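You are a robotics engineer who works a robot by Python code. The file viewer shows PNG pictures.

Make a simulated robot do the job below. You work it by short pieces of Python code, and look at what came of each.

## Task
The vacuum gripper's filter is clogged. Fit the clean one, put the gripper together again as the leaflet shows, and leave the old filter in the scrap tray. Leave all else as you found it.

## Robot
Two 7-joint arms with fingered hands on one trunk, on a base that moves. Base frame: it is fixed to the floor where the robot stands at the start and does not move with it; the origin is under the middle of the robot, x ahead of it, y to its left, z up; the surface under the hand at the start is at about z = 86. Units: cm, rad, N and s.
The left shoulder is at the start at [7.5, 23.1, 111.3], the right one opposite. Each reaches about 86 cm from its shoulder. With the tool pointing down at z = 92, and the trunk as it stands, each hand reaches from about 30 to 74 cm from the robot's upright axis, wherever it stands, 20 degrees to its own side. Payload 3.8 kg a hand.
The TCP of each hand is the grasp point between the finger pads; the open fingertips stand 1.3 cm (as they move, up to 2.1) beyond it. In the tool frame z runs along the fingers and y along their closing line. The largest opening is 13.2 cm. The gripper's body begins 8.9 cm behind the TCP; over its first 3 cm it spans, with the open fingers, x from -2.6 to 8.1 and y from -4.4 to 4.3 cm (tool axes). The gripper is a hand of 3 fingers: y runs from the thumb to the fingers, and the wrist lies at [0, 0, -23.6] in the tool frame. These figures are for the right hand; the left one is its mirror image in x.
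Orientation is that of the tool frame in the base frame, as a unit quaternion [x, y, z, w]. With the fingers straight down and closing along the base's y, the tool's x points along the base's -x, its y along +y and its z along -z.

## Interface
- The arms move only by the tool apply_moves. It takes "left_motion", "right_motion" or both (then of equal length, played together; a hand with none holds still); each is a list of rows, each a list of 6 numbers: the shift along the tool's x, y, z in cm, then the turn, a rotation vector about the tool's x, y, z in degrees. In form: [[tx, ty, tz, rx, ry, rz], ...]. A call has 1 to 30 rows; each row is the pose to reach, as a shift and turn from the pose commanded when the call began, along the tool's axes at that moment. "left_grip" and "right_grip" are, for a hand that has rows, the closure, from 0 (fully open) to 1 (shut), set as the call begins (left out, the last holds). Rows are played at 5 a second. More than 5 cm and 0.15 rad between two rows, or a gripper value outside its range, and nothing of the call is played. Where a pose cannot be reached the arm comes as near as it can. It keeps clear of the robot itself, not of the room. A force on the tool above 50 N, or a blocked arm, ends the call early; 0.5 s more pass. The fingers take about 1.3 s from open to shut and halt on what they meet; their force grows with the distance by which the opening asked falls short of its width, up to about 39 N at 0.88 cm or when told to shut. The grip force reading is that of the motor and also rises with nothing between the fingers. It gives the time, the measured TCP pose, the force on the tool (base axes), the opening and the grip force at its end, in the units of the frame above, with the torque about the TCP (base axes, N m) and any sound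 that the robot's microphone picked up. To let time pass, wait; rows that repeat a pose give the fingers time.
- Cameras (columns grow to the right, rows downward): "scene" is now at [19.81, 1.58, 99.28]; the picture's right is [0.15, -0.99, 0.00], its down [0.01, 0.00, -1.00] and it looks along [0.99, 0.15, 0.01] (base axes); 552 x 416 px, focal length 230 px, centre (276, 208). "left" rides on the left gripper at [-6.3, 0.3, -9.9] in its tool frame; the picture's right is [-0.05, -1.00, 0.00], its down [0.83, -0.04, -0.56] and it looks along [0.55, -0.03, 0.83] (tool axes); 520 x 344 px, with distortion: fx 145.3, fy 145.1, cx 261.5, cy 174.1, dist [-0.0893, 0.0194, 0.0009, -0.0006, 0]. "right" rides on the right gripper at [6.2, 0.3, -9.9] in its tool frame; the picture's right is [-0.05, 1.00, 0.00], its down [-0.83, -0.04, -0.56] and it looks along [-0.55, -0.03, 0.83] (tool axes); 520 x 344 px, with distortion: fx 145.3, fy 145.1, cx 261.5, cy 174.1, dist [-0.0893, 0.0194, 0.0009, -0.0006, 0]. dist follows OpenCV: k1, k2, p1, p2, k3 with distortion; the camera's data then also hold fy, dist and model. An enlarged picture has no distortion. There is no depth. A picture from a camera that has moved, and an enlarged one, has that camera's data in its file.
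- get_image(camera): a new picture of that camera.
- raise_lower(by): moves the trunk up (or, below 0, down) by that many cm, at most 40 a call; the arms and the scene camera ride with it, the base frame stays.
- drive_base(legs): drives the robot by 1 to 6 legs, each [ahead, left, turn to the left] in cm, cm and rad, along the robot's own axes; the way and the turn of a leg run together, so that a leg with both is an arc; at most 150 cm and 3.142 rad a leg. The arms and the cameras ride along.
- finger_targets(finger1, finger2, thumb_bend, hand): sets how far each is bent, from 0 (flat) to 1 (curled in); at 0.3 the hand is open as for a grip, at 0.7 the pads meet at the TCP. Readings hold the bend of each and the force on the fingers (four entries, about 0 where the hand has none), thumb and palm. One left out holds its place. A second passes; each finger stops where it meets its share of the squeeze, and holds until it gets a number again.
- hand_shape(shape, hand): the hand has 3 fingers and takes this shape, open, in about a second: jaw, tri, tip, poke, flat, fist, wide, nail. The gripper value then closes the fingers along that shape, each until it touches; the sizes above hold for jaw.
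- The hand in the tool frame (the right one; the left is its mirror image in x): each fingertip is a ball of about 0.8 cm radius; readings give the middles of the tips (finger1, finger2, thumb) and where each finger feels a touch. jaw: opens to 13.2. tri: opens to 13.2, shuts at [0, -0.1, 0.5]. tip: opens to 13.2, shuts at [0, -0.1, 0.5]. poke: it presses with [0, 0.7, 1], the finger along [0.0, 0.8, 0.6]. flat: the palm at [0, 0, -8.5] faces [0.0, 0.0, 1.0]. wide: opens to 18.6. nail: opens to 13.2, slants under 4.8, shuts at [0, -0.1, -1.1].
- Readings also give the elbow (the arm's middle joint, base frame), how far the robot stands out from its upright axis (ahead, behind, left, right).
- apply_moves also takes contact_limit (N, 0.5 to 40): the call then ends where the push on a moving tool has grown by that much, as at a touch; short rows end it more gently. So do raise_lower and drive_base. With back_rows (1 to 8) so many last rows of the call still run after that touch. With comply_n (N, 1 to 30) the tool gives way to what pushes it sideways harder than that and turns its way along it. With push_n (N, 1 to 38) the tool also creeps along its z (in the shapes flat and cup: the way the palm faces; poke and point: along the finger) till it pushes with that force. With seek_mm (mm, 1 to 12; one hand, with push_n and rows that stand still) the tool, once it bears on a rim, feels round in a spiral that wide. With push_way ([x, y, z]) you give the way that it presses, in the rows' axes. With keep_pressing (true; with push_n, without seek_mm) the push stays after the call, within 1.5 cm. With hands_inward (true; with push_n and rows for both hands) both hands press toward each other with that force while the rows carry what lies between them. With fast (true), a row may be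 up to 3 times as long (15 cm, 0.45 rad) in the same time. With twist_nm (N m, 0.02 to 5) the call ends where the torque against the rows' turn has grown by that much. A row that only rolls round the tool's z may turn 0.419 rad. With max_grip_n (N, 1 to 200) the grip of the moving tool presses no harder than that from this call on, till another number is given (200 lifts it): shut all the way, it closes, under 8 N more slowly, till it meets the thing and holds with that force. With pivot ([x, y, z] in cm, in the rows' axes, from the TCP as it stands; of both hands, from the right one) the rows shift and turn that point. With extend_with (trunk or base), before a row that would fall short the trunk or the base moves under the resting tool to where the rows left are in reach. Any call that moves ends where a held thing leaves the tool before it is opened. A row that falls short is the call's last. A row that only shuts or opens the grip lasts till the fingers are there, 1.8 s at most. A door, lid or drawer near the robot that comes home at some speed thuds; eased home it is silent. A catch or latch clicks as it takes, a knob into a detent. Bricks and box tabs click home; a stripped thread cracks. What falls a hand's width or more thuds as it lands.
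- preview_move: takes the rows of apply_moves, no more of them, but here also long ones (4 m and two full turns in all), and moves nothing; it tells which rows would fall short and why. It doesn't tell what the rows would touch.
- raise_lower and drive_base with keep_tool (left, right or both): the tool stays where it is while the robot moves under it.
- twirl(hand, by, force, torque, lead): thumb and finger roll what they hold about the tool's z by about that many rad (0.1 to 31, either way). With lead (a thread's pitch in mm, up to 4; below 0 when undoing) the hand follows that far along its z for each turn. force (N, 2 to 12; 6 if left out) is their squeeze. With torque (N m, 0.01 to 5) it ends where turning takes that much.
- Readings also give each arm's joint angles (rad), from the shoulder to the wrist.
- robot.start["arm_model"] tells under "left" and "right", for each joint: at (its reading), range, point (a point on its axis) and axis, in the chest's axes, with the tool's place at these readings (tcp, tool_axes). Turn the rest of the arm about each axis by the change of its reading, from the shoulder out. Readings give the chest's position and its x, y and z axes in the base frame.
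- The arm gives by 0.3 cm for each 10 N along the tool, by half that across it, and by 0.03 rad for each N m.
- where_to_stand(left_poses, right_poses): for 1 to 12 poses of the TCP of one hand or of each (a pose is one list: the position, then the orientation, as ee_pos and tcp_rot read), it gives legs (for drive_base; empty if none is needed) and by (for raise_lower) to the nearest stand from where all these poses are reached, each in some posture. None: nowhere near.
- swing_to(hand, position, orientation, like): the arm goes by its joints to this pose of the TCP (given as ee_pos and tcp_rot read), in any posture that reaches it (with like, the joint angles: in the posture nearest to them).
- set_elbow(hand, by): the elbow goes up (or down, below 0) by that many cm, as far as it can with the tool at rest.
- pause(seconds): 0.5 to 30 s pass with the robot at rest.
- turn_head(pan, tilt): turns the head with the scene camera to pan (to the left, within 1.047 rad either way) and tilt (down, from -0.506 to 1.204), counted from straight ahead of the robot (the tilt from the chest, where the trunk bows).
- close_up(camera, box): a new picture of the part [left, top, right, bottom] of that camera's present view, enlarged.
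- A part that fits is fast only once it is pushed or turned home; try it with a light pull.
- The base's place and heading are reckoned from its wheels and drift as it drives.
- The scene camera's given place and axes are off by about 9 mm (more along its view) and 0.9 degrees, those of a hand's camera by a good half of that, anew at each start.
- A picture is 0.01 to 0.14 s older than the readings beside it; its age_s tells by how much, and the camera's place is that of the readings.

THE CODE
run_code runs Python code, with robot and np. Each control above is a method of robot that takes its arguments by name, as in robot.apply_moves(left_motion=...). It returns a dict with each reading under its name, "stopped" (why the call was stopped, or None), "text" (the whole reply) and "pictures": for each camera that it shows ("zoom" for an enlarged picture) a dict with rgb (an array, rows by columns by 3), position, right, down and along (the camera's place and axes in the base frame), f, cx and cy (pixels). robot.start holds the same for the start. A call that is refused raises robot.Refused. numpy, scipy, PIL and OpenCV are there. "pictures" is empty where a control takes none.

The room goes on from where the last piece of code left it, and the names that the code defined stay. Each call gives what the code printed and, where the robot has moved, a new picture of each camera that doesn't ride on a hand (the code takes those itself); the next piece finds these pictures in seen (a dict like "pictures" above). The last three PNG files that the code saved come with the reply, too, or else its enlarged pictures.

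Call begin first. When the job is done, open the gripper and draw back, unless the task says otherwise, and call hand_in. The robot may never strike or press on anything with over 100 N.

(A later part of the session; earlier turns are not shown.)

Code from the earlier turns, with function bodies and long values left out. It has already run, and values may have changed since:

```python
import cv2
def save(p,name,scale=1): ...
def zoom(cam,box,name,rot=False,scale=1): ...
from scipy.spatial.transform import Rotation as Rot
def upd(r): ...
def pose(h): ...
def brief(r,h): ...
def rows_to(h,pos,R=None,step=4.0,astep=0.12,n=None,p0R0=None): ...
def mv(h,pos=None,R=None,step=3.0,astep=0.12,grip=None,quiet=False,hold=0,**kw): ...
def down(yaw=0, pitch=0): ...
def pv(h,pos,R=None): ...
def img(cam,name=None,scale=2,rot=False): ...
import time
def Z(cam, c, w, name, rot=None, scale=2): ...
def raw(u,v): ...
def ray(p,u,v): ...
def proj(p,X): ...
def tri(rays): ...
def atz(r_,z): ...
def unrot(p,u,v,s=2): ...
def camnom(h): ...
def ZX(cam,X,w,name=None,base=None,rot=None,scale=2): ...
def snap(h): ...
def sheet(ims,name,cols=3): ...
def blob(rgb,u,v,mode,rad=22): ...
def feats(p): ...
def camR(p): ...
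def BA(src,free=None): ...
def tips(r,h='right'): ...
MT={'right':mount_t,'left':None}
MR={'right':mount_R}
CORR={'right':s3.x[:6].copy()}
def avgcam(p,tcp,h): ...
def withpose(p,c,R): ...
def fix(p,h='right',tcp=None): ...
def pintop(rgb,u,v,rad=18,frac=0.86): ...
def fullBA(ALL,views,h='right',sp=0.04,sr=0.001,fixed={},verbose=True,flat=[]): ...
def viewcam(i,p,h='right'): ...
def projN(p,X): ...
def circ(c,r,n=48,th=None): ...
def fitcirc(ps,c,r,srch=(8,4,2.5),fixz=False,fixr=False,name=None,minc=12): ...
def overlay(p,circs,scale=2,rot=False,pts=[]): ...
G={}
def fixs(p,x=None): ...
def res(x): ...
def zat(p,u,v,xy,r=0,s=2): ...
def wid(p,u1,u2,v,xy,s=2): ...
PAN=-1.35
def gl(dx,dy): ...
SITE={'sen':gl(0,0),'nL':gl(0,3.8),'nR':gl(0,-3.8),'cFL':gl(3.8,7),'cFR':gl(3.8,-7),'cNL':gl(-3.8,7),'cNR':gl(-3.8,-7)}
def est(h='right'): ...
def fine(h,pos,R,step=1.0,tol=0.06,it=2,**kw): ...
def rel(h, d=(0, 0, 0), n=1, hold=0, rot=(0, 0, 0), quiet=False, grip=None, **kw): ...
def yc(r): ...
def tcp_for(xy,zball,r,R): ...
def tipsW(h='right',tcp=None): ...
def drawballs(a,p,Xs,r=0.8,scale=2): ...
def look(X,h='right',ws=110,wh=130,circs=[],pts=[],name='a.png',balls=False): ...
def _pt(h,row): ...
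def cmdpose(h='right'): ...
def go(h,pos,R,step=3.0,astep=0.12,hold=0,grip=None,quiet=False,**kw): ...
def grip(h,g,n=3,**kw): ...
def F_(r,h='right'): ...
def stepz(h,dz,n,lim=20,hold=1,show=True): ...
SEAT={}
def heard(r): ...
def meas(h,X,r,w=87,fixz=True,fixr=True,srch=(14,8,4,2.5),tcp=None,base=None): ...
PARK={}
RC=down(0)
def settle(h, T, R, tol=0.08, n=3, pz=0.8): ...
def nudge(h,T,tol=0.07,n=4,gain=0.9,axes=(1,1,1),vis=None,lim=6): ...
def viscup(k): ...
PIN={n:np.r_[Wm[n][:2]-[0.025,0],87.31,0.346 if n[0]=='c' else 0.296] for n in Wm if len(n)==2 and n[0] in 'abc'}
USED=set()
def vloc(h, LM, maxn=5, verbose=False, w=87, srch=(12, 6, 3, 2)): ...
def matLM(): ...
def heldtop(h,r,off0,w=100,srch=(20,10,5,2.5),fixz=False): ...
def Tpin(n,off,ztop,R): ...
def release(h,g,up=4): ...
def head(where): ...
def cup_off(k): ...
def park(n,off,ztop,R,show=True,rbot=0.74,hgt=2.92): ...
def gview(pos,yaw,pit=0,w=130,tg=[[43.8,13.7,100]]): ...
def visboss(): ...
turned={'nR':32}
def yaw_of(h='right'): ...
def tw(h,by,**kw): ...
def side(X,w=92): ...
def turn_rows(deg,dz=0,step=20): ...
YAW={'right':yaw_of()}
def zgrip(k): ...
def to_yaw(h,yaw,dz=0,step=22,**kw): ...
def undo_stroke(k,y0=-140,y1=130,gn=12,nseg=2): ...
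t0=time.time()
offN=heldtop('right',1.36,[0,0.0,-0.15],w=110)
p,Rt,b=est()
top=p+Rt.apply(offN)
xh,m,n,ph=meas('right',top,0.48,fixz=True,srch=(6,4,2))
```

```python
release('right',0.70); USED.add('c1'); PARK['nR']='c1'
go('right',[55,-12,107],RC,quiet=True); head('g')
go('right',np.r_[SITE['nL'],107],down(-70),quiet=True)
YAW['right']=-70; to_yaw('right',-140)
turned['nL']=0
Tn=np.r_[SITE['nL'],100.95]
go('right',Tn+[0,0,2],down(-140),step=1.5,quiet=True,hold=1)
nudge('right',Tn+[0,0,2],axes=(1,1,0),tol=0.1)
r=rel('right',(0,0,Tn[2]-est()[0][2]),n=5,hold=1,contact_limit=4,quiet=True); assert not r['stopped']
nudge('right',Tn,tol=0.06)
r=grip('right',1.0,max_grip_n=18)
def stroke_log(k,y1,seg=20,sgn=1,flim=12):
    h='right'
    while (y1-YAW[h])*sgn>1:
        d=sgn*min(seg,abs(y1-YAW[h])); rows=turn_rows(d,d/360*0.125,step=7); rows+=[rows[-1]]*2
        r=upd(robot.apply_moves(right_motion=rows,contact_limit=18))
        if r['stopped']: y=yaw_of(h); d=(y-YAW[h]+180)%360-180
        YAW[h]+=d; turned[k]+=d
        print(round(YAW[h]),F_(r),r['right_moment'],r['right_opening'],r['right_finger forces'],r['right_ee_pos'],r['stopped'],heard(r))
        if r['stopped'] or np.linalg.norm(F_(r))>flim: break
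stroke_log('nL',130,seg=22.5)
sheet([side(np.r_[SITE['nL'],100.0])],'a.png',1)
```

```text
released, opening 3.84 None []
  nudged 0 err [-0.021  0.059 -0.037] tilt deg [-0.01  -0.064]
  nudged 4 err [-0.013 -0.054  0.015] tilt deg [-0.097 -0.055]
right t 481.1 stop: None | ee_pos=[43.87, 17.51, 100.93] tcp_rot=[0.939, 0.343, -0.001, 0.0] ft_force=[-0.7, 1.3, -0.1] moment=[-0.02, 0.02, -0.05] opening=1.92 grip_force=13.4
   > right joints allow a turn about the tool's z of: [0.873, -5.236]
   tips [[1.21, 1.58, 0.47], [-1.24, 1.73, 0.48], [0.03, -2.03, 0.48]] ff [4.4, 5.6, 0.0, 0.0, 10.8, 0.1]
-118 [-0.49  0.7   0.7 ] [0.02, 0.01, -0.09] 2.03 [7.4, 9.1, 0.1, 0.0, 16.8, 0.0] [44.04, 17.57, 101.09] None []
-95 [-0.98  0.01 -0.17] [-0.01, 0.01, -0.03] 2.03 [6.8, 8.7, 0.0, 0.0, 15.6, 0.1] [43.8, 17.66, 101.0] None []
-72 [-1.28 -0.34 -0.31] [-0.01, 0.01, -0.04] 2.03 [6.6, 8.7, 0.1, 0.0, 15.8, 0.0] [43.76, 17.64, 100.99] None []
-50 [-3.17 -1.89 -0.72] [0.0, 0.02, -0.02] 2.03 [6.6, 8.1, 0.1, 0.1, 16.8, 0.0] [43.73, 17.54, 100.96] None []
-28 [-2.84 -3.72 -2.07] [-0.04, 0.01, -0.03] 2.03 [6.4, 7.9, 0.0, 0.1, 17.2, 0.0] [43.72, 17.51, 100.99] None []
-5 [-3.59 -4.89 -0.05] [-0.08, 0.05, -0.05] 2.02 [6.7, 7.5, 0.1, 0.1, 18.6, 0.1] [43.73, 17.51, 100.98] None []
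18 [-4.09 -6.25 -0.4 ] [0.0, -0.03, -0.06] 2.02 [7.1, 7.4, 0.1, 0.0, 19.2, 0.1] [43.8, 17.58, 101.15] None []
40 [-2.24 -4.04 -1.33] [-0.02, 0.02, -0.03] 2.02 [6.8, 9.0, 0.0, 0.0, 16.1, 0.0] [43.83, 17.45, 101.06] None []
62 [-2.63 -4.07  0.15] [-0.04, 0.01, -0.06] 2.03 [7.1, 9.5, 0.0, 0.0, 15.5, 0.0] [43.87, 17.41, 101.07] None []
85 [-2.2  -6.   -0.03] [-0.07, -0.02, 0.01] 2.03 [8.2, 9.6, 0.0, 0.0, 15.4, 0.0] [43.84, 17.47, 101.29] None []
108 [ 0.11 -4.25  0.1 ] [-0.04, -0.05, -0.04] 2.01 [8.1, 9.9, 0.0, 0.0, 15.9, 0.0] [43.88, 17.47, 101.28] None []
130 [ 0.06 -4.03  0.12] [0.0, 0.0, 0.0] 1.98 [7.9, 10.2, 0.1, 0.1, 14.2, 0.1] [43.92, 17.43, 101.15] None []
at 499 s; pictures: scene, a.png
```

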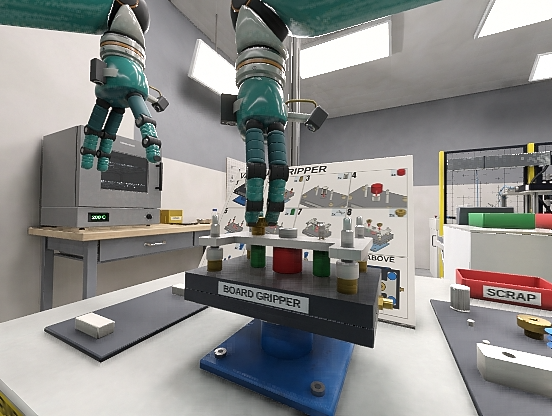

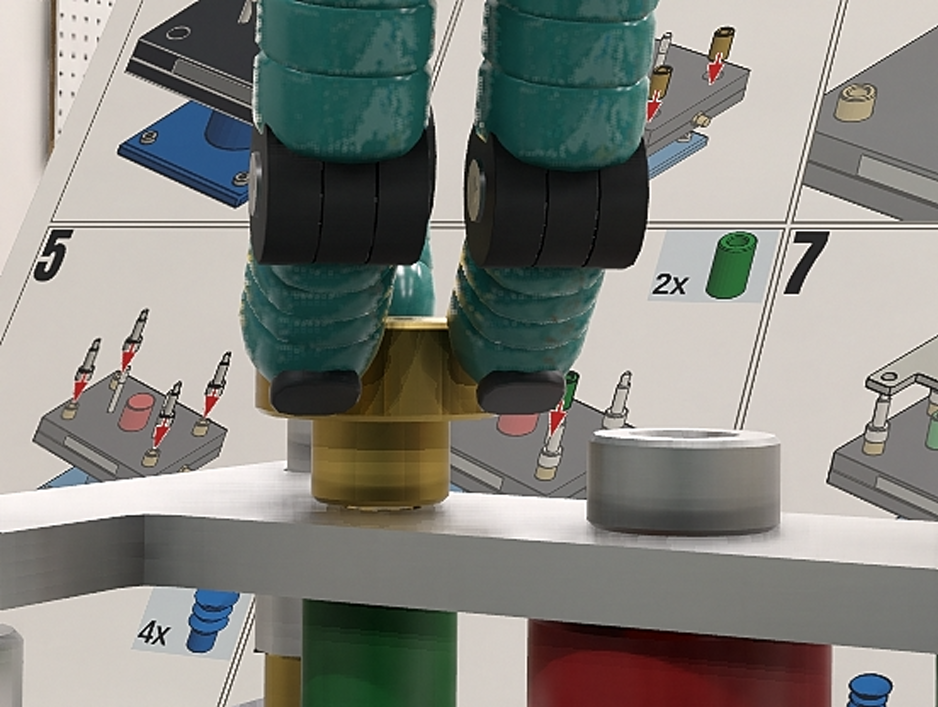

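```python
def regrip(k,y0,z,gn=12):
    h='right'; Tn=np.r_[SITE[k],z]
    r=upd(robot.apply_moves(right_motion=[[0]*6]*2,right_grip=0.71))
    dz=Tn[2]+0.6-est()[0][2]
    if dz>0.05: rel(h,(0,0,dz),n=2,quiet=True)
    if abs(YAW[h]-y0)>1:
        r=to_yaw(h,y0,step=18,contact_limit=7); assert not r['stopped'],r['stopped']
    r=go(h,Tn+[0,0,0.05],down(y0),step=0.3,hold=1,quiet=True,contact_limit=5); assert not r['stopped'],r['stopped']
    nudge(h,Tn,tol=0.08,n=3)
    r=upd(robot.apply_moves(right_motion=[[0]*6]*3,right_grip=1.0,max_grip_n=gn))
    assert r['right_opening']>1.7,r['right_opening']
def stroke(k,y1,seg=45,fz=0.0,flim=14,twist=None,step=7.5,mlim=None,verbose=False):
    h='right'; sgn=np.sign(y1-YAW[h]); f=np.array([0,0,fz],float); log=[]
    while (y1-YAW[h])*sgn>1:
        d=sgn*min(seg,abs(y1-YAW[h])); n=int(np.ceil(abs(d)/step))
        sh=np.array([f[0]*0.012,f[1]*0.012,(f[2]-fz)*0.02]); sh=np.clip(sh,-0.12,0.12)*(np.abs(f-[0,0,fz])>1.0)+[0,0,d/360*0.125]
        st=pose(h)[1].inv().apply(sh)
        rows=[list(map(float,np.r_[st*min(1,2*i/n),0,0,-d*i/n])) for i in range(1,n+1)]; rows+=[rows[-1]]*2
        kw={} if twist is None else {'twist_nm':twist}
        r=upd(robot.apply_moves(right_motion=rows,contact_limit=18,**kw))
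        if r['stopped']: y=yaw_of(h); d=(y-YAW[h]+180)%360-180
        YAW[h]+=d; turned[k]+=d; f=F_(r); log.append(np.r_[YAW[h],f,r['right_moment'][2],r['right_ee_pos'][2]])
        if verbose or r['stopped'] or heard(r): print('  ',np.round(log[-1],2),r['right_opening'],r['stopped'],heard(r))
        if r['stopped'] or np.linalg.norm(f)>flim or (mlim and abs(r['right_moment'][2])>mlim): break
    L=np.array(log); print('  stroke to',round(YAW[h]),'turned',round(turned[k]),'maxF',np.abs(L[:,1:4]).max(0),'Mz',np.round(L[:,4],2),'z',L[-1,5])
    return r
def testpull():
    z0=est()[0][2]
    r=rel('right',(0,0,0.5),n=6,hold=1,contact_limit=4,quiet=True)
    print('  pull stopped:',r['stopped'] is not None,F_(r),'rose',round(est()[0][2]-z0,2),'op',r['right_opening'],heard(r))
    return r['stopped'] is None and F_(r)[2]>-1.5
for s_ in range(6):
    regrip('nL',-140,max(zgrip('nL'),101.0)); stroke('nL',130)
    free=testpull() if turned['nL']>1000 else False
    if free: break
sheet([side(np.r_[SITE['nL'],100.0])],'a.png',1)
```

```text
nudged 3 err [-0.077  0.073  0.063] tilt deg [ 0.013 -0.097]
  stroke to 130 turned 540 maxF [4.8  5.05 1.8 ] Mz [-0.04 -0.04 -0.02  0.   -0.04 -0.02] z 101.09
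  nudged 1 err [ 0.008 -0.032  0.064] tilt deg [-0.072 -0.06 ]
   [124.56  -2.3   -0.5    6.8    0.01 101.96] 1.58 stopped in row 7 (right hand): the force on the tool changed by as much as was asked; the commanded pose now lies on the row's line, as far along as the tool got []
  stroke to 125 turned 805 maxF [4.52 3.84 6.8 ] Mz [-0.04 -0.01 -0.07 -0.04 -0.04  0.01] z 101.96
  nudged 0 err [ 0.057 -0.075 -0.072] tilt deg [ 0.033 -0.016]
  stroke to 130 turned 1075 maxF [3.59 4.36 2.32] Mz [-0.01  0.01 -0.02 -0.05 -0.02  0.01] z 101.18
  pull stopped: True [ 1.8  2.1 -1. ] rose 0.02 op 2.01 []
  nudged 3 err [-0.013  0.113  0.016] tilt deg [0.206 0.162]
  stroke to 130 turned 1345 maxF [1.13 2.63 2.41] Mz [-0.03 -0.03 -0.04 -0.01  0.02  0.  ] z 101.29
  pull stopped: True [0.3 1.  0.8] rose 0.01 op 2.0 []
  nudged 1 err [-0.058 -0.02   0.05 ] tilt deg [ 0.087 -0.055]
  stroke to 130 turned 1615 maxF [2.55 2.7  1.21] Mz [-0.01 -0.02 -0.01 -0.04 -0.01  0.  ] z 101.54
  pull stopped: False [ 1.8  1.1 -1.7] rose 0.4 op 1.95 []
  nudged 1 err [ 0.023 -0.049 -0.071] tilt deg [0.25  0.002]
  stroke to 130 turned 1885 maxF [9.13 7.37 0.73] Mz [-0.14 -0.14 -0.19 -0.33 -0.16 -0.07] z 101.3
  pull stopped: True [-1.3  1.3  0.7] rose 0.14 op 1.92 []
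at 629 s; pictures: scene, a.png
```

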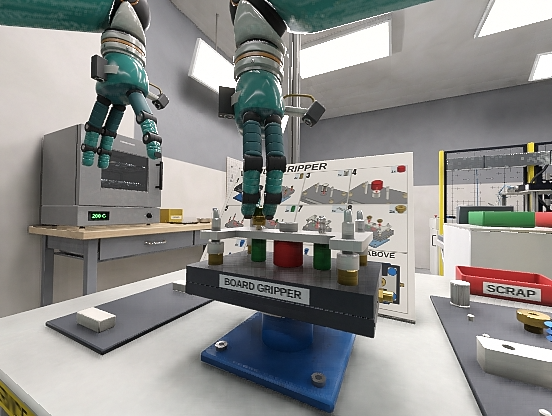

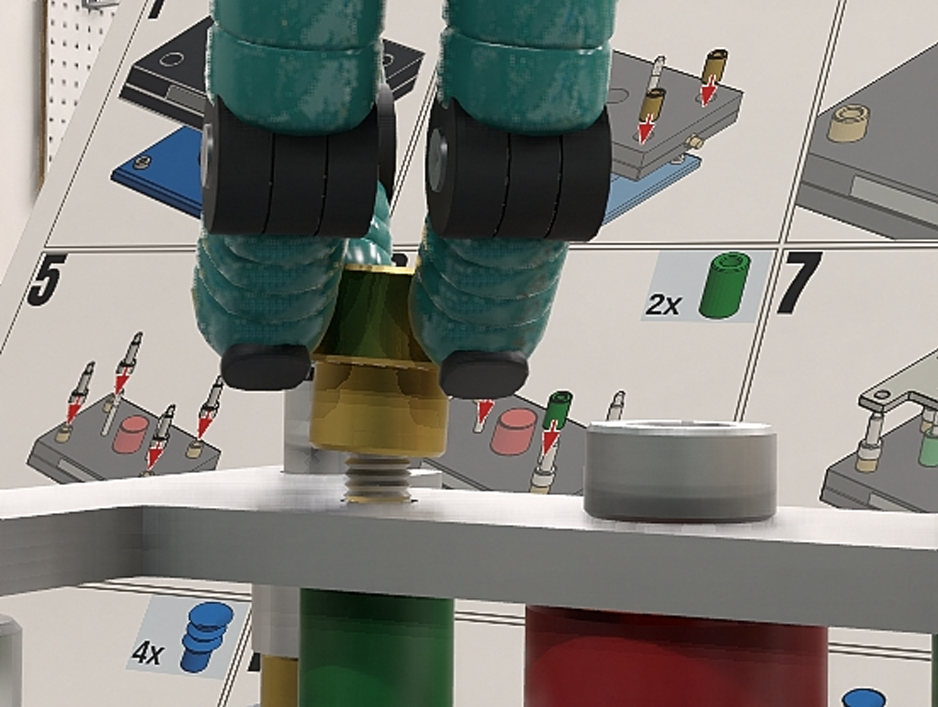

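```python
print(est()[0]-np.r_[SITE['nL'],0], np.degrees(est()[1].apply([0,0,1])[:2]))
r=grip('right',0.71)
rel('right',(0,0,2.0),n=4,quiet=True)
to_yaw('right',30,step=15)
ps,ph=look(np.r_[SITE['nL'],100.3],ws=92,wh=100,circs=[np.r_[SITE['nL'],101.33,1.36],np.r_[SITE['nL'],99.2,0.78]])
```

```text
[ -0.162   0.345 101.449] [-0.451  0.104]
right t 630.2 stop: None | ee_pos=[43.76, 17.81, 101.35] tcp_rot=[0.906, -0.423, -0.003, 0.0] ft_force=[0.3, -0.9, 0.4] moment=[0.01, 0.02, -0.01] opening=3.87 grip_force=0.1
   > right joints allow a turn about the tool's z of: [5.585, -0.524]
   tips [[1.2, 2.65, 0.49], [-1.22, 2.73, 0.52], [-0.02, -2.82, 0.39]] ff [0.1, 0.0, 0.1, 0.0, 0.0, 0.0]
at 633 s; pictures: scene, a.png
```

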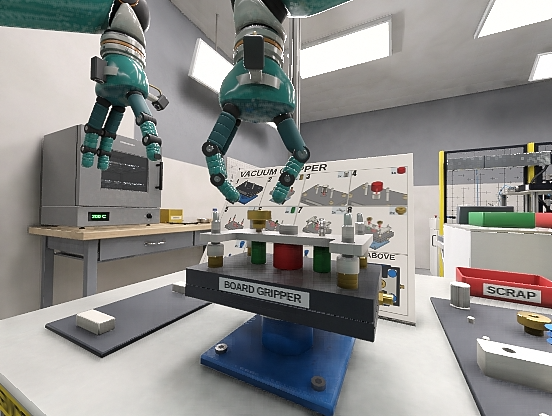

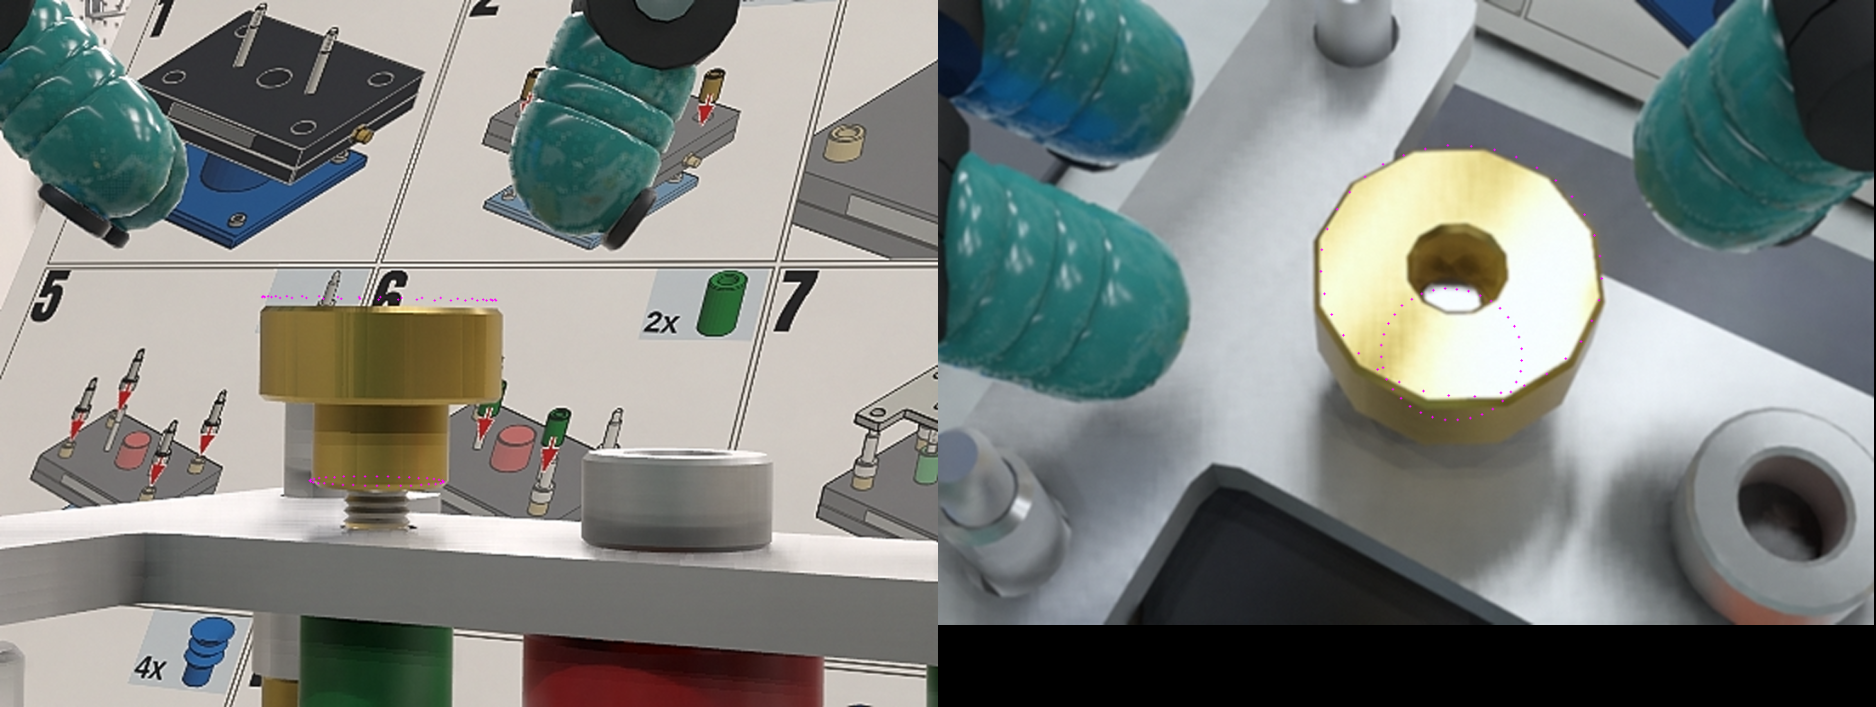

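```python
regrip('nL',0,101.2,gn=9)
r=upd(robot.pause(seconds=0.6)); print(F_(r),r['right_finger forces'])
for i in range(5):
    r=rel('right',(0,0,0.15),hold=2,quiet=True); print(F_(r),r['right_moment'],r['right_ee_pos'],heard(r))
    if F_(r)[2]<-3.5: break
sheet([side(np.r_[SITE['nL'],100.3])],'a.png',1)
```

```text
nudged 0 err [-0.02   0.002  0.02 ] tilt deg [-0.246 -0.169]
[-0.02 -1.6   0.06] [3.1, 3.3, 0.0, 0.0, 8.1, 0.0]
[ 0.03 -2.52 -0.94] [-0.02, -0.02, 0.02] [43.94, 17.57, 101.37] []
[-0.48 -1.3  -0.86] [-0.01, 0.04, 0.01] [43.96, 17.61, 101.78] []
[-0.43 -0.92 -0.75] [-0.03, -0.01, -0.03] [43.88, 17.66, 101.56] []
[-0.51 -0.22 -0.48] [-0.03, 0.0, -0.01] [43.9, 17.55, 101.76] []
[-0.13 -0.15 -1.01] [-0.01, 0.0, 0.0] [43.91, 17.64, 101.96] []
at 643 s; pictures: scene, a.png
```

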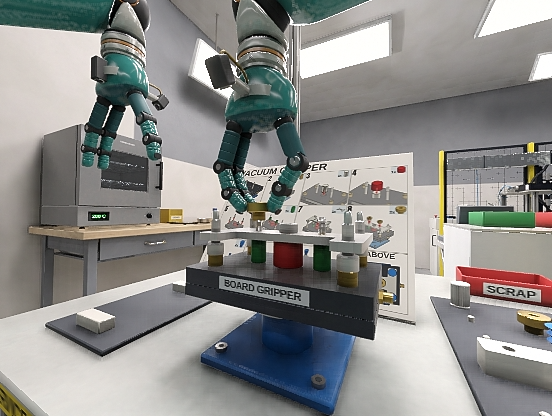

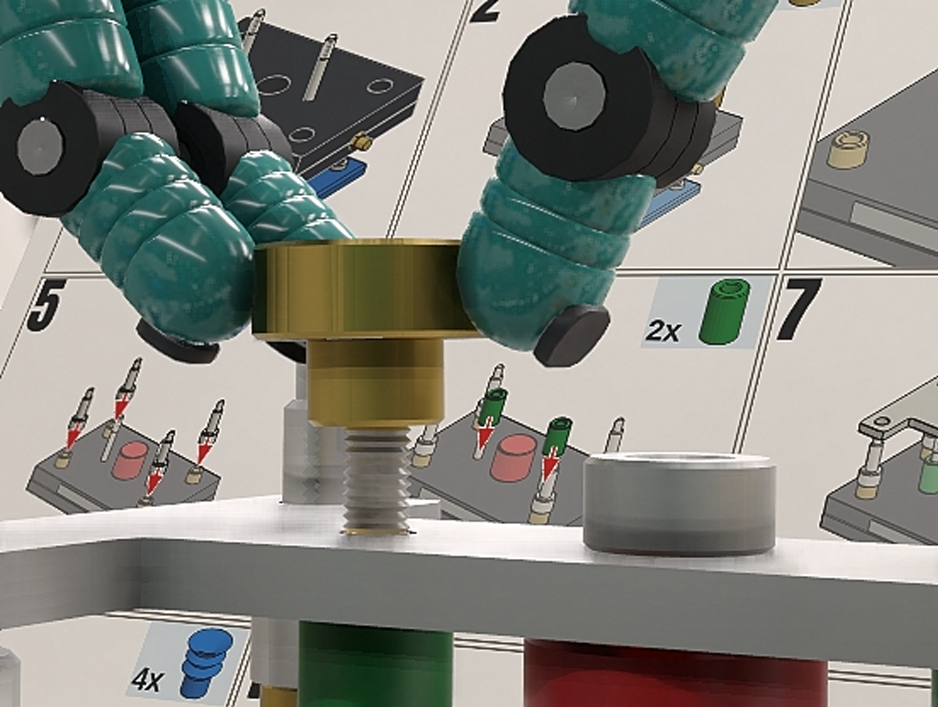

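```python
r=rel('right',(0,0,1.3),n=8,contact_limit=4); assert not r['stopped']
r=rel('right',(0,0,1.5),n=3,quiet=True,max_grip_n=12)
offN=heldtop('right',1.36,[0,0.0,-0.05],w=110)
e=park('c3',offN,88.78,RC,rbot=0.78,hgt=2.12)
look(PIN['c3'][:3]+[0,0,0.7],ws=92,wh=110,name='b.png')
```

```text
right t 644.8 stop: None | ee_pos=[43.87, 17.53, 103.26] tcp_rot=[-0.002, 1.0, -0.001, -0.001] ft_force=[-0.2, 0.0, -0.7] moment=[-0.01, -0.04, -0.01] opening=2.01 grip_force=9.0
   > right joints allow a turn about the tool's z of: [3.316, -2.793]
  held top in tool [0.005 0.054 0.003] 0.5 39
  nudged 1 err [-0.018  0.035 -0.02 ] tilt deg [-0.051 -0.011]
  down: force [ 0.11 -0.15 -0.52] err [-0.056  0.074 -0.072]
at 658 s; pictures: scene, c.png, b.png
```

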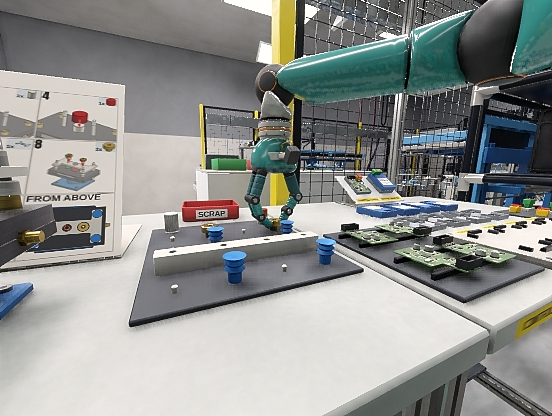

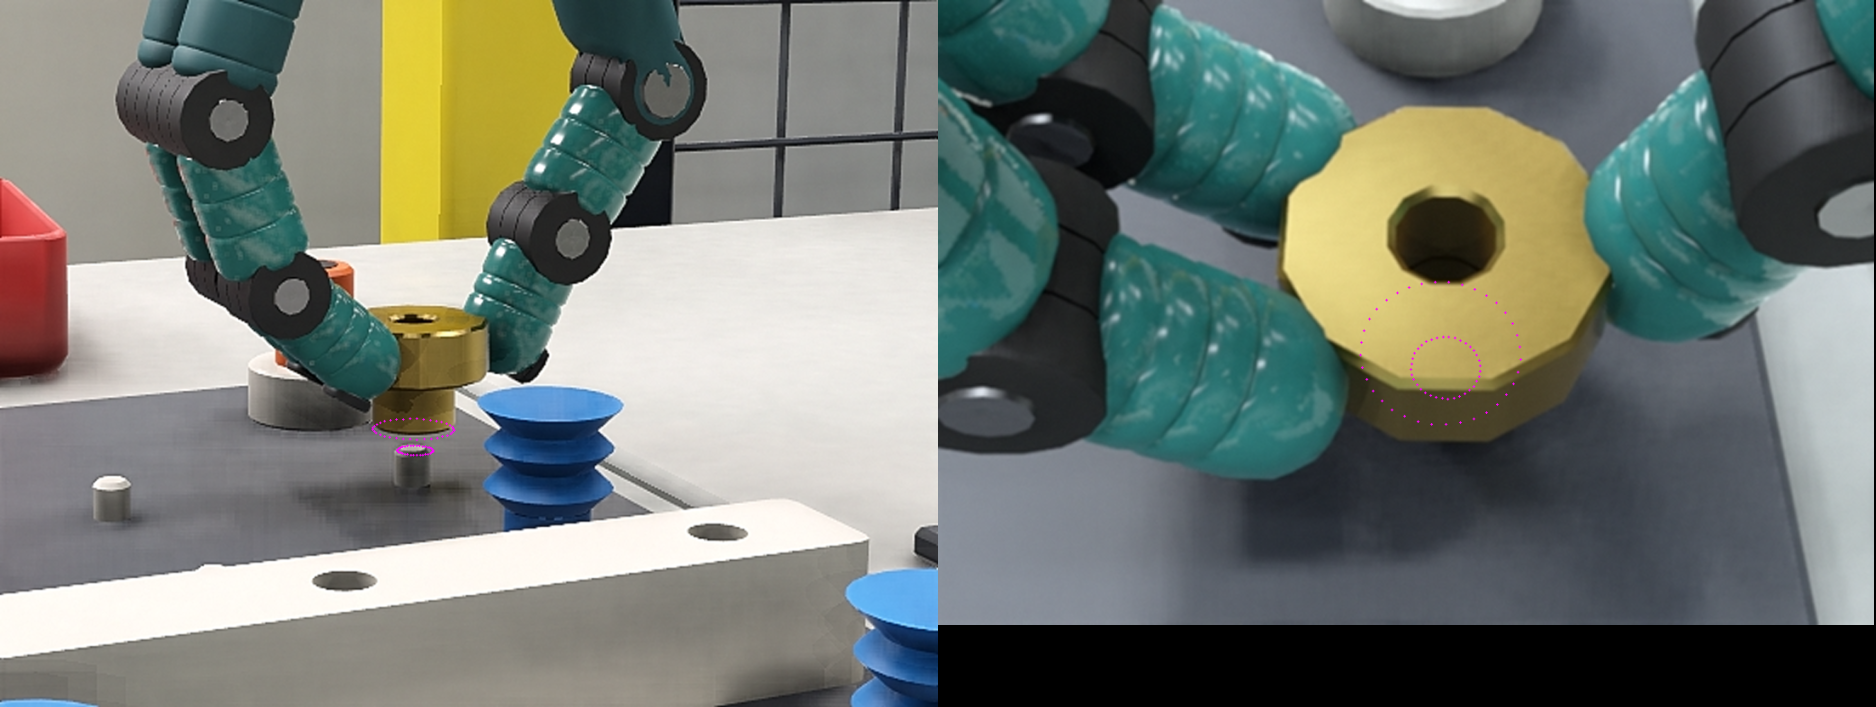

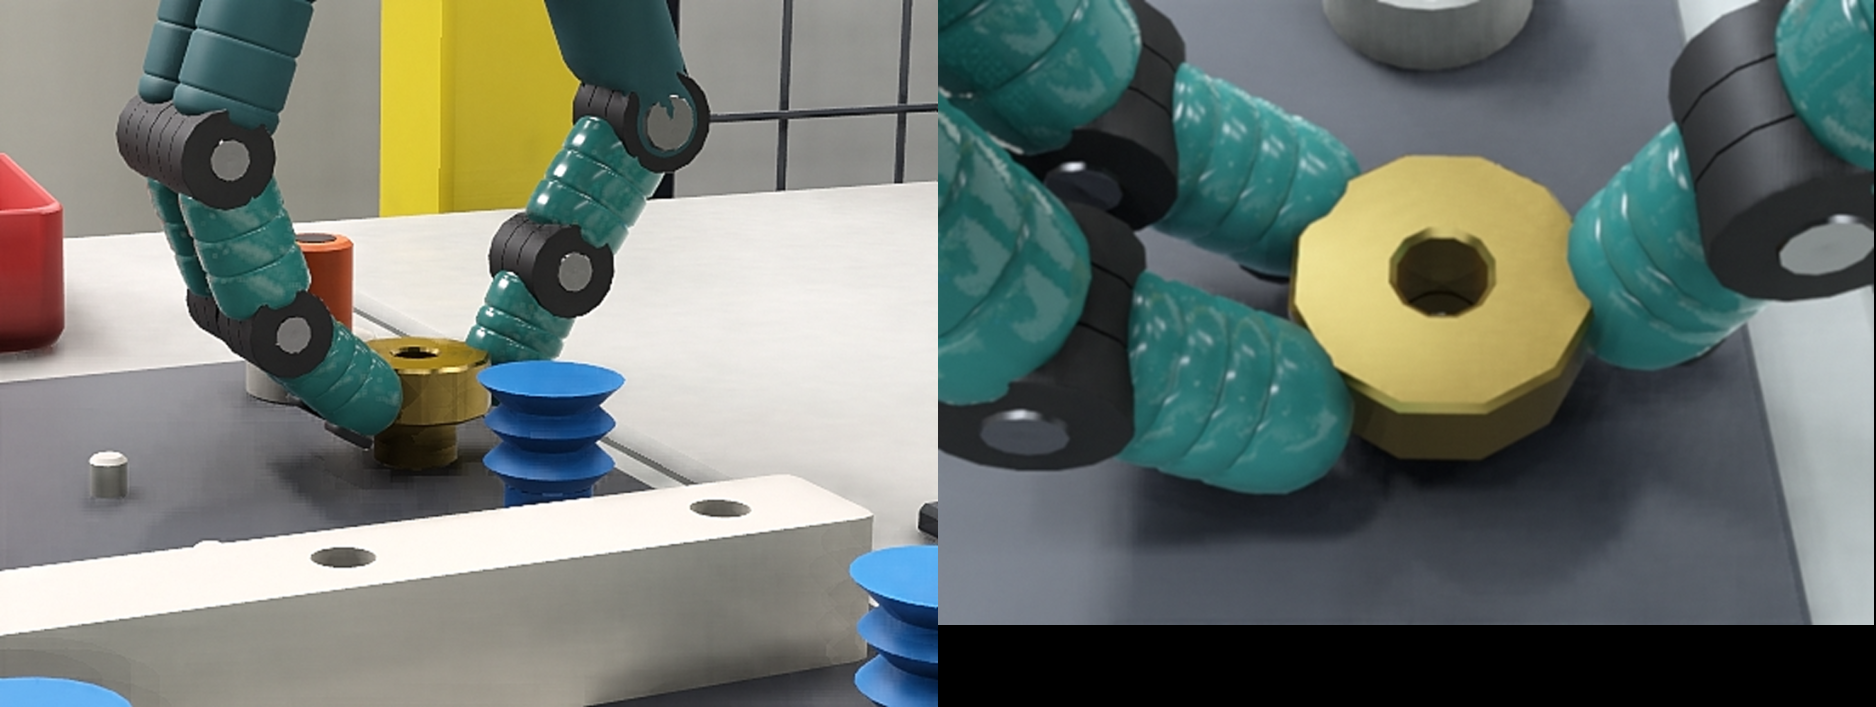

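```python
release('right',0.70); USED.add('c3'); PARK['nL']='c3'
go('right',[52,-18,105],RC,quiet=True); head('g')
go('right',[44,-10,104],down(60),quiet=True,grip=0.3)
MT['left']=np.array([-6.27,0.28,-9.95]); 
ms=[]
for i in range(4):
    rel('left',(0,0,0.3*(-1)**i),quiet=True); b=camnom('left'); p,R=pose('left'); ms.append((R.inv().apply(b['position']-p),(R.inv()*camR(b)).as_quat()))
print(np.mean([m[0] for m in ms],0)); MR['left']=Rot.from_quat([m[1] for m in ms]).mean(); CORR['left']=np.zeros(6)
# survey the rests with the left camera
go('left',[43,36,104],down(0),quiet=True,hold=1); LV=[fix(ZX('left',[43,36,88],200),'left',pose('left'))]
RL=down(90+PAN)
go('left',[43,33,106],down(50),quiet=True,grip=0.56)
go('left',[43.5,28,106],RL,quiet=True,hold=1); LV.append(fix(ZX('left',[43,36,88],200),'left',pose('left')))
TP=np.r_[SITE['sen'],98.70]
print(robot.preview_move(left_motion=rows_to('left',TP+[0,0,7],RL,n=4)+rows_to('left',TP,RL,n=1))['text'])
go('left',TP+[0,0,6],RL,quiet=True,hold=1)
sheet([cv2.resize(p['rgb'],None,fx=1.8,fy=1.8) for p in LV],'b.png',2)
ps,ph=look(np.r_[SITE['sen'],101],h='left',ws=170,wh=220,circs=[G['boss_in']])
```

```text
released, opening 3.84 None []
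[-6.227  0.239 -9.8  ]
every row is in reach
left fingertips at the last pose, as now bent (base frame): [[39.9, 15.0, 98.1], [39.8, 12.6, 98.1], [47.3, 13.5, 98.1]]
at 675 s; pictures: scene, b.png, a.png
```

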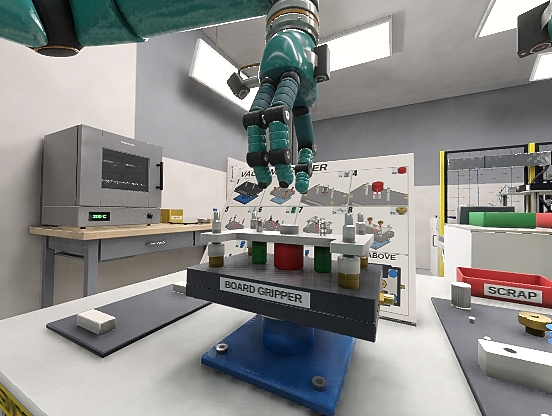

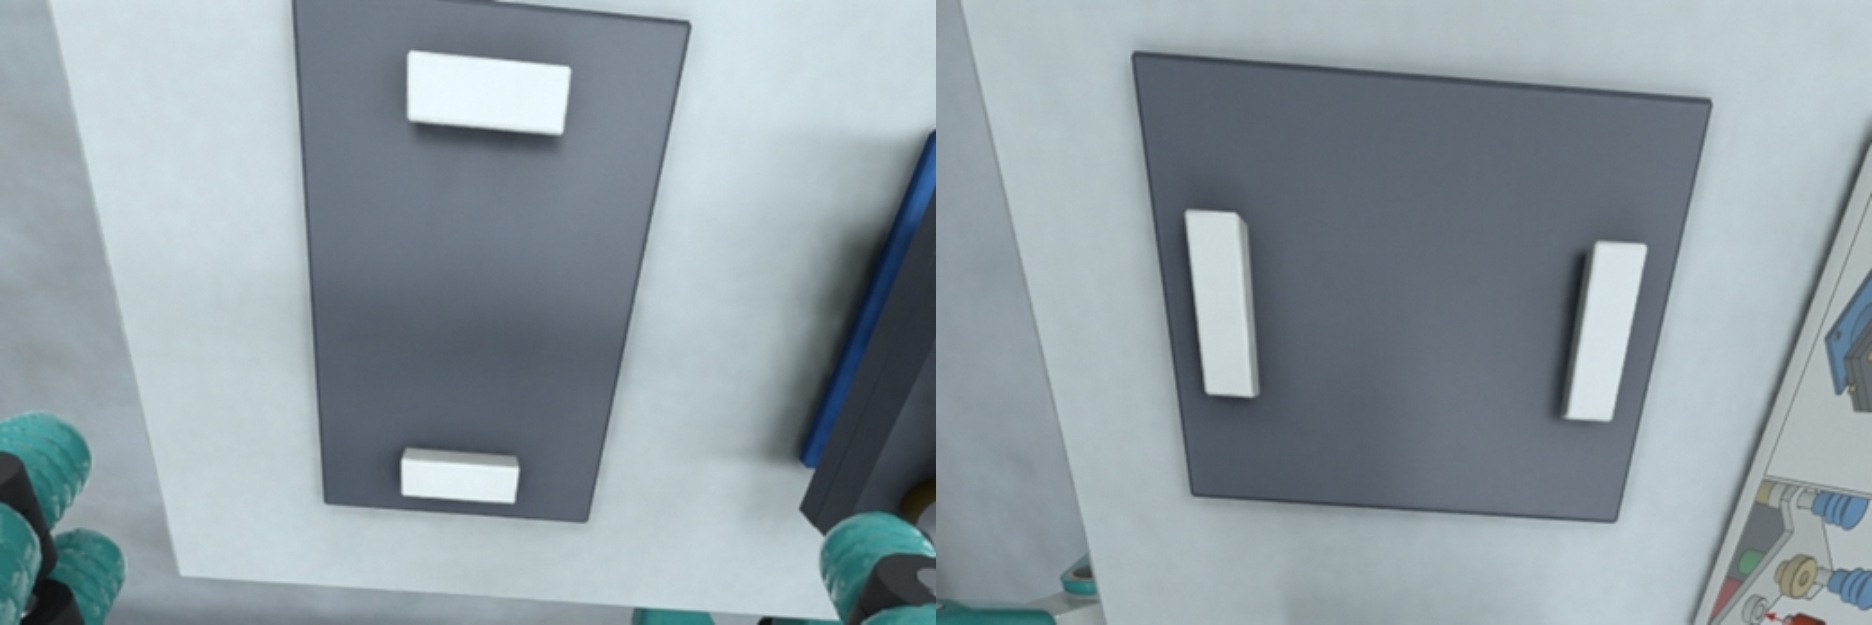

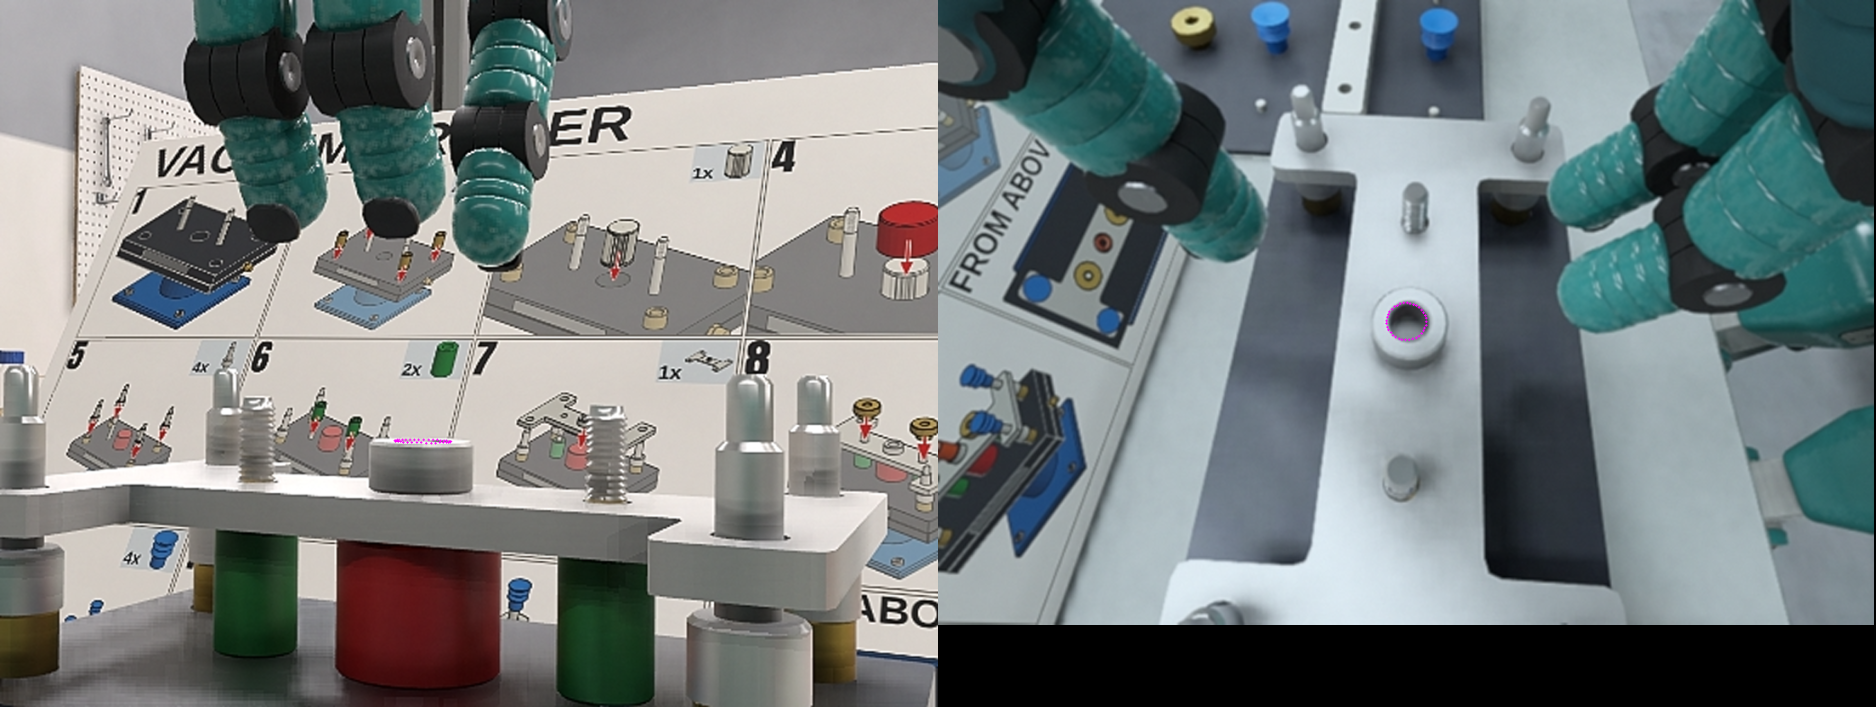

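```python
MT['left']=np.array([-6.27,0.28,-9.9])
prs=[((408,51),(1646,244)),((571,67),(1612,421)),((563,134),(1565,418)),((408,120),(1596,241)),((402,462),(1238,213)),((519,472),(1255,397)),((517,502),(1206,394)),((402,495),(1186,210))]
RS=[]
for a,b in prs:
    X,e=tri([ray(LV[0],a[0]/1.8,a[1]/1.8),ray(LV[1],(b[0]-936)/1.8,b[1]/1.8)]); RS.append(X); print(X,np.round(e,2))
RS=np.array(RS); print(RS[:4].mean(0),RS[4:].mean(0))
go('left',TP+[0,0,2.2],RL,step=1,quiet=True,hold=1,contact_limit=4)
nudge('left',TP+[0,0,2.2],axes=(1,1,0),tol=0.1)
r=rel('left',(0,0,TP[2]-est('left')[0][2]),n=5,hold=1,contact_limit=4); assert not r['stopped']
nudge('left',TP,tol=0.06)
ps,ph=look(np.r_[SITE['sen'],98.6],h='left',ws=100,wh=220,circs=[G['boss_in']],balls=True)
ZX('right',np.r_[SITE['sen'],99],130,'b.png')
```

```text
[51.528 38.567 88.18 ] [0.25 0.25]
[51.362 33.32  88.647] [0.21 0.21]
[49.597 33.32  88.233] [0.24 0.24]
[49.72  38.563 88.335] [0.25 0.25]
[37.434 38.83  88.729] [0.21 0.21]
[37.543 33.692 89.358] [0.17 0.17]
[35.449 33.62  88.28 ] [0.27 0.27]
[35.607 38.896 88.377] [0.22 0.22]
[50.552 35.942 88.349] [36.508 36.259 88.686]
  nudged 4 err [ 0.     0.008 -0.041] tilt deg [-0.021  0.229]
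left t 681.7 stop: None | ee_pos=[44.03, 13.76, 98.69] tcp_rot=[-0.699, 0.715, 0.001, 0.001] ft_force=[0.4, 0.0, 0.2] moment=[0.0, -0.03, -0.01] opening=5.69 grip_force=0.1
   > left joints allow a turn about the tool's z of: [4.363, -1.745]
  nudged 4 err [ 0.097 -0.069 -0.066] tilt deg [0.02  0.186]
at 685 s; pictures: scene, a.png, b.png
```

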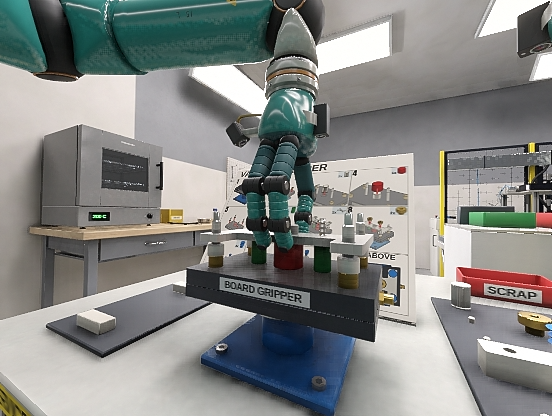

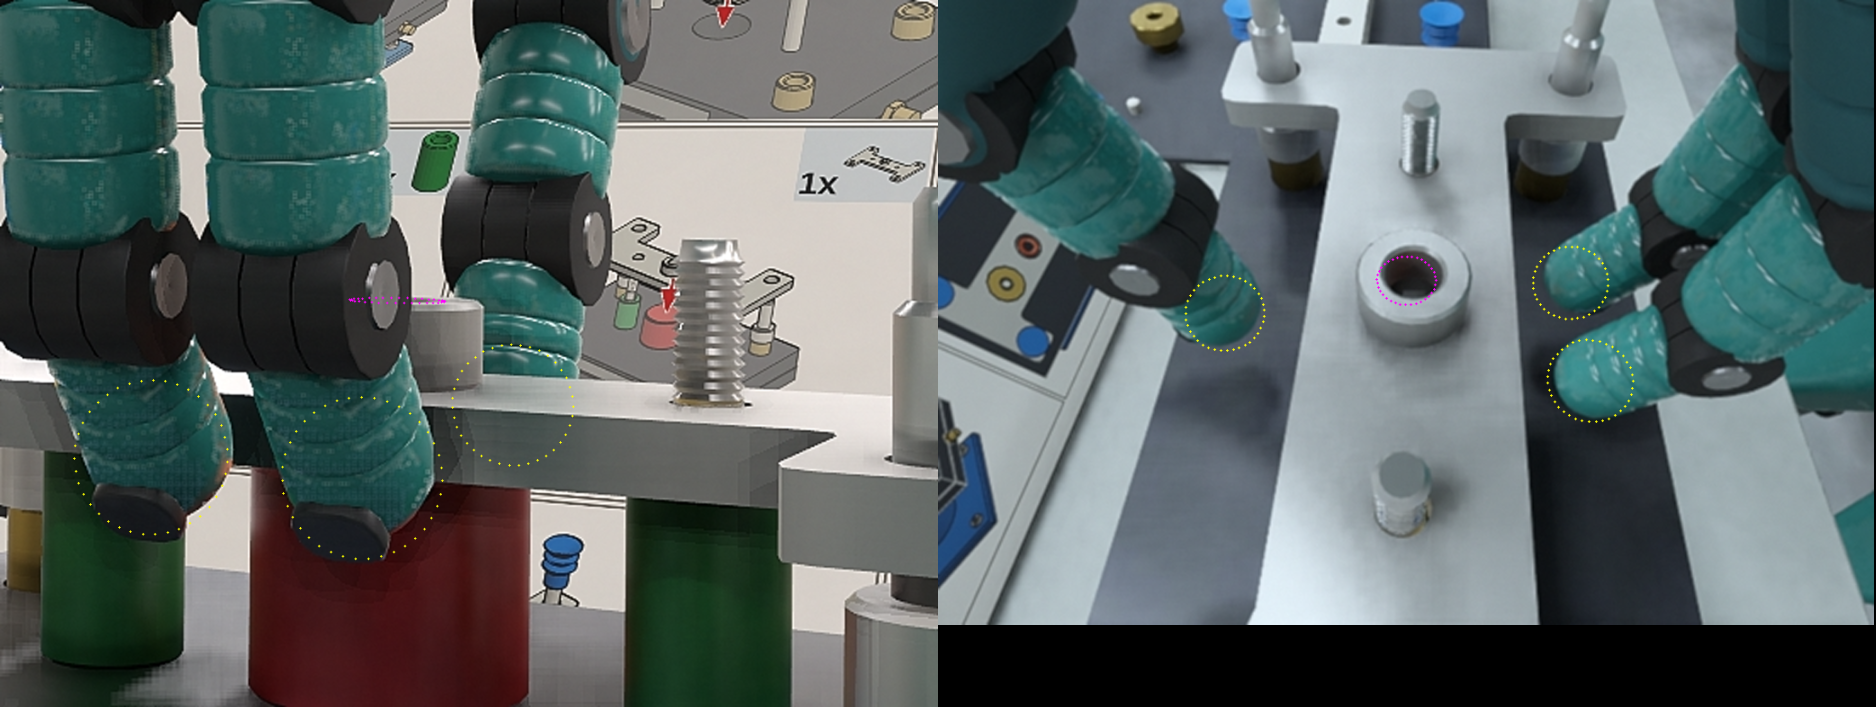

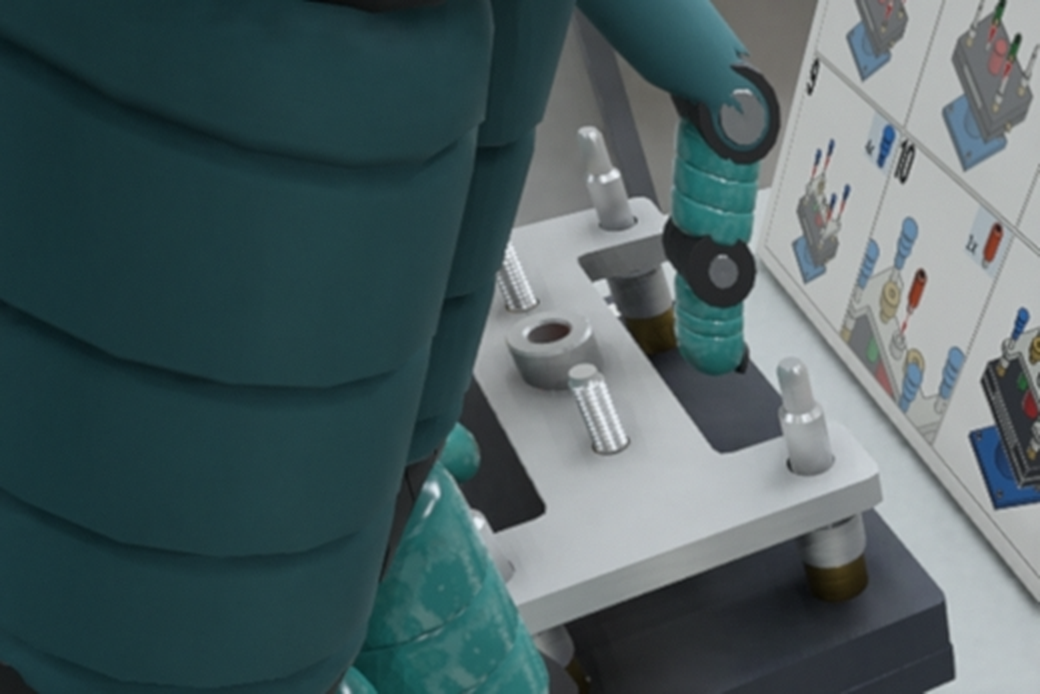

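```python
r=grip('left',1.0,max_grip_n=22)
r=upd(robot.pause(seconds=0.8)); print(F_(r,'left'),r['left_moment'],r['left_touch'],r['left_grip_force'])
SEAT['plate']=dict(est=est('left')[:2],cmd=cmdpose('left')); print(SEAT['plate']['est'][0])
PL0={'cam':ZX('left',np.r_[SITE['sen'],99],260),'raw':camnom('left')}
for i in range(5):
    r=rel('left',(0,0,0.15),hold=3,quiet=True); print(F_(r,'left'),r['left_moment'],r['left_ee_pos'],r['left_opening'],heard(r))
    if F_(r,'left')[2]<-7: break
ps,ph=look(np.r_[SITE['sen'],99],h='left',ws=190,wh=220)
```

```text
left t 686.7 stop: None | ee_pos=[43.89, 13.63, 98.58] tcp_rot=[-0.699, 0.715, 0.001, 0.001] ft_force=[0.5, 0.8, -0.7] moment=[0.01, 0.0, -0.01] opening=3.44 grip_force=21.4
   > left joints allow a turn about the tool's z of: [4.363, -1.745]
   tips [[-1.23, 2.7, 0.54], [1.18, 2.69, 0.48], [-0.12, -2.38, 0.4]] ff [10.2, 10.3, 0.0, 0.0, 20.7, 0.1]
[ 0.2  -0.17 -0.06] [0.03, 0.0, 0.02] [[-1.15, 2.19, 0.52], [1.22, 2.15, 0.56], [0.01, -1.93, 0.4]] 21.2
[43.866 13.652 98.583]
[-0.35 -0.07 -0.25] [0.0, 0.01, 0.01] [43.84, 13.8, 98.88] 3.44 []
[ 0.22  0.24 -1.56] [0.0, 0.01, 0.0] [43.82, 13.66, 98.98] 3.44 []
[ 0.17  0.12 -1.51] [0.01, 0.03, -0.01] [43.92, 13.63, 99.0] 3.44 []
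[ 0.11  0.18 -1.84] [-0.01, 0.01, 0.0] [43.87, 13.63, 99.41] 3.44 []
[-0.28 -0.17 -2.03] [0.02, 0.01, 0.0] [43.97, 13.76, 99.52] 3.44 []
at 692 s; pictures: scene, a.png
```

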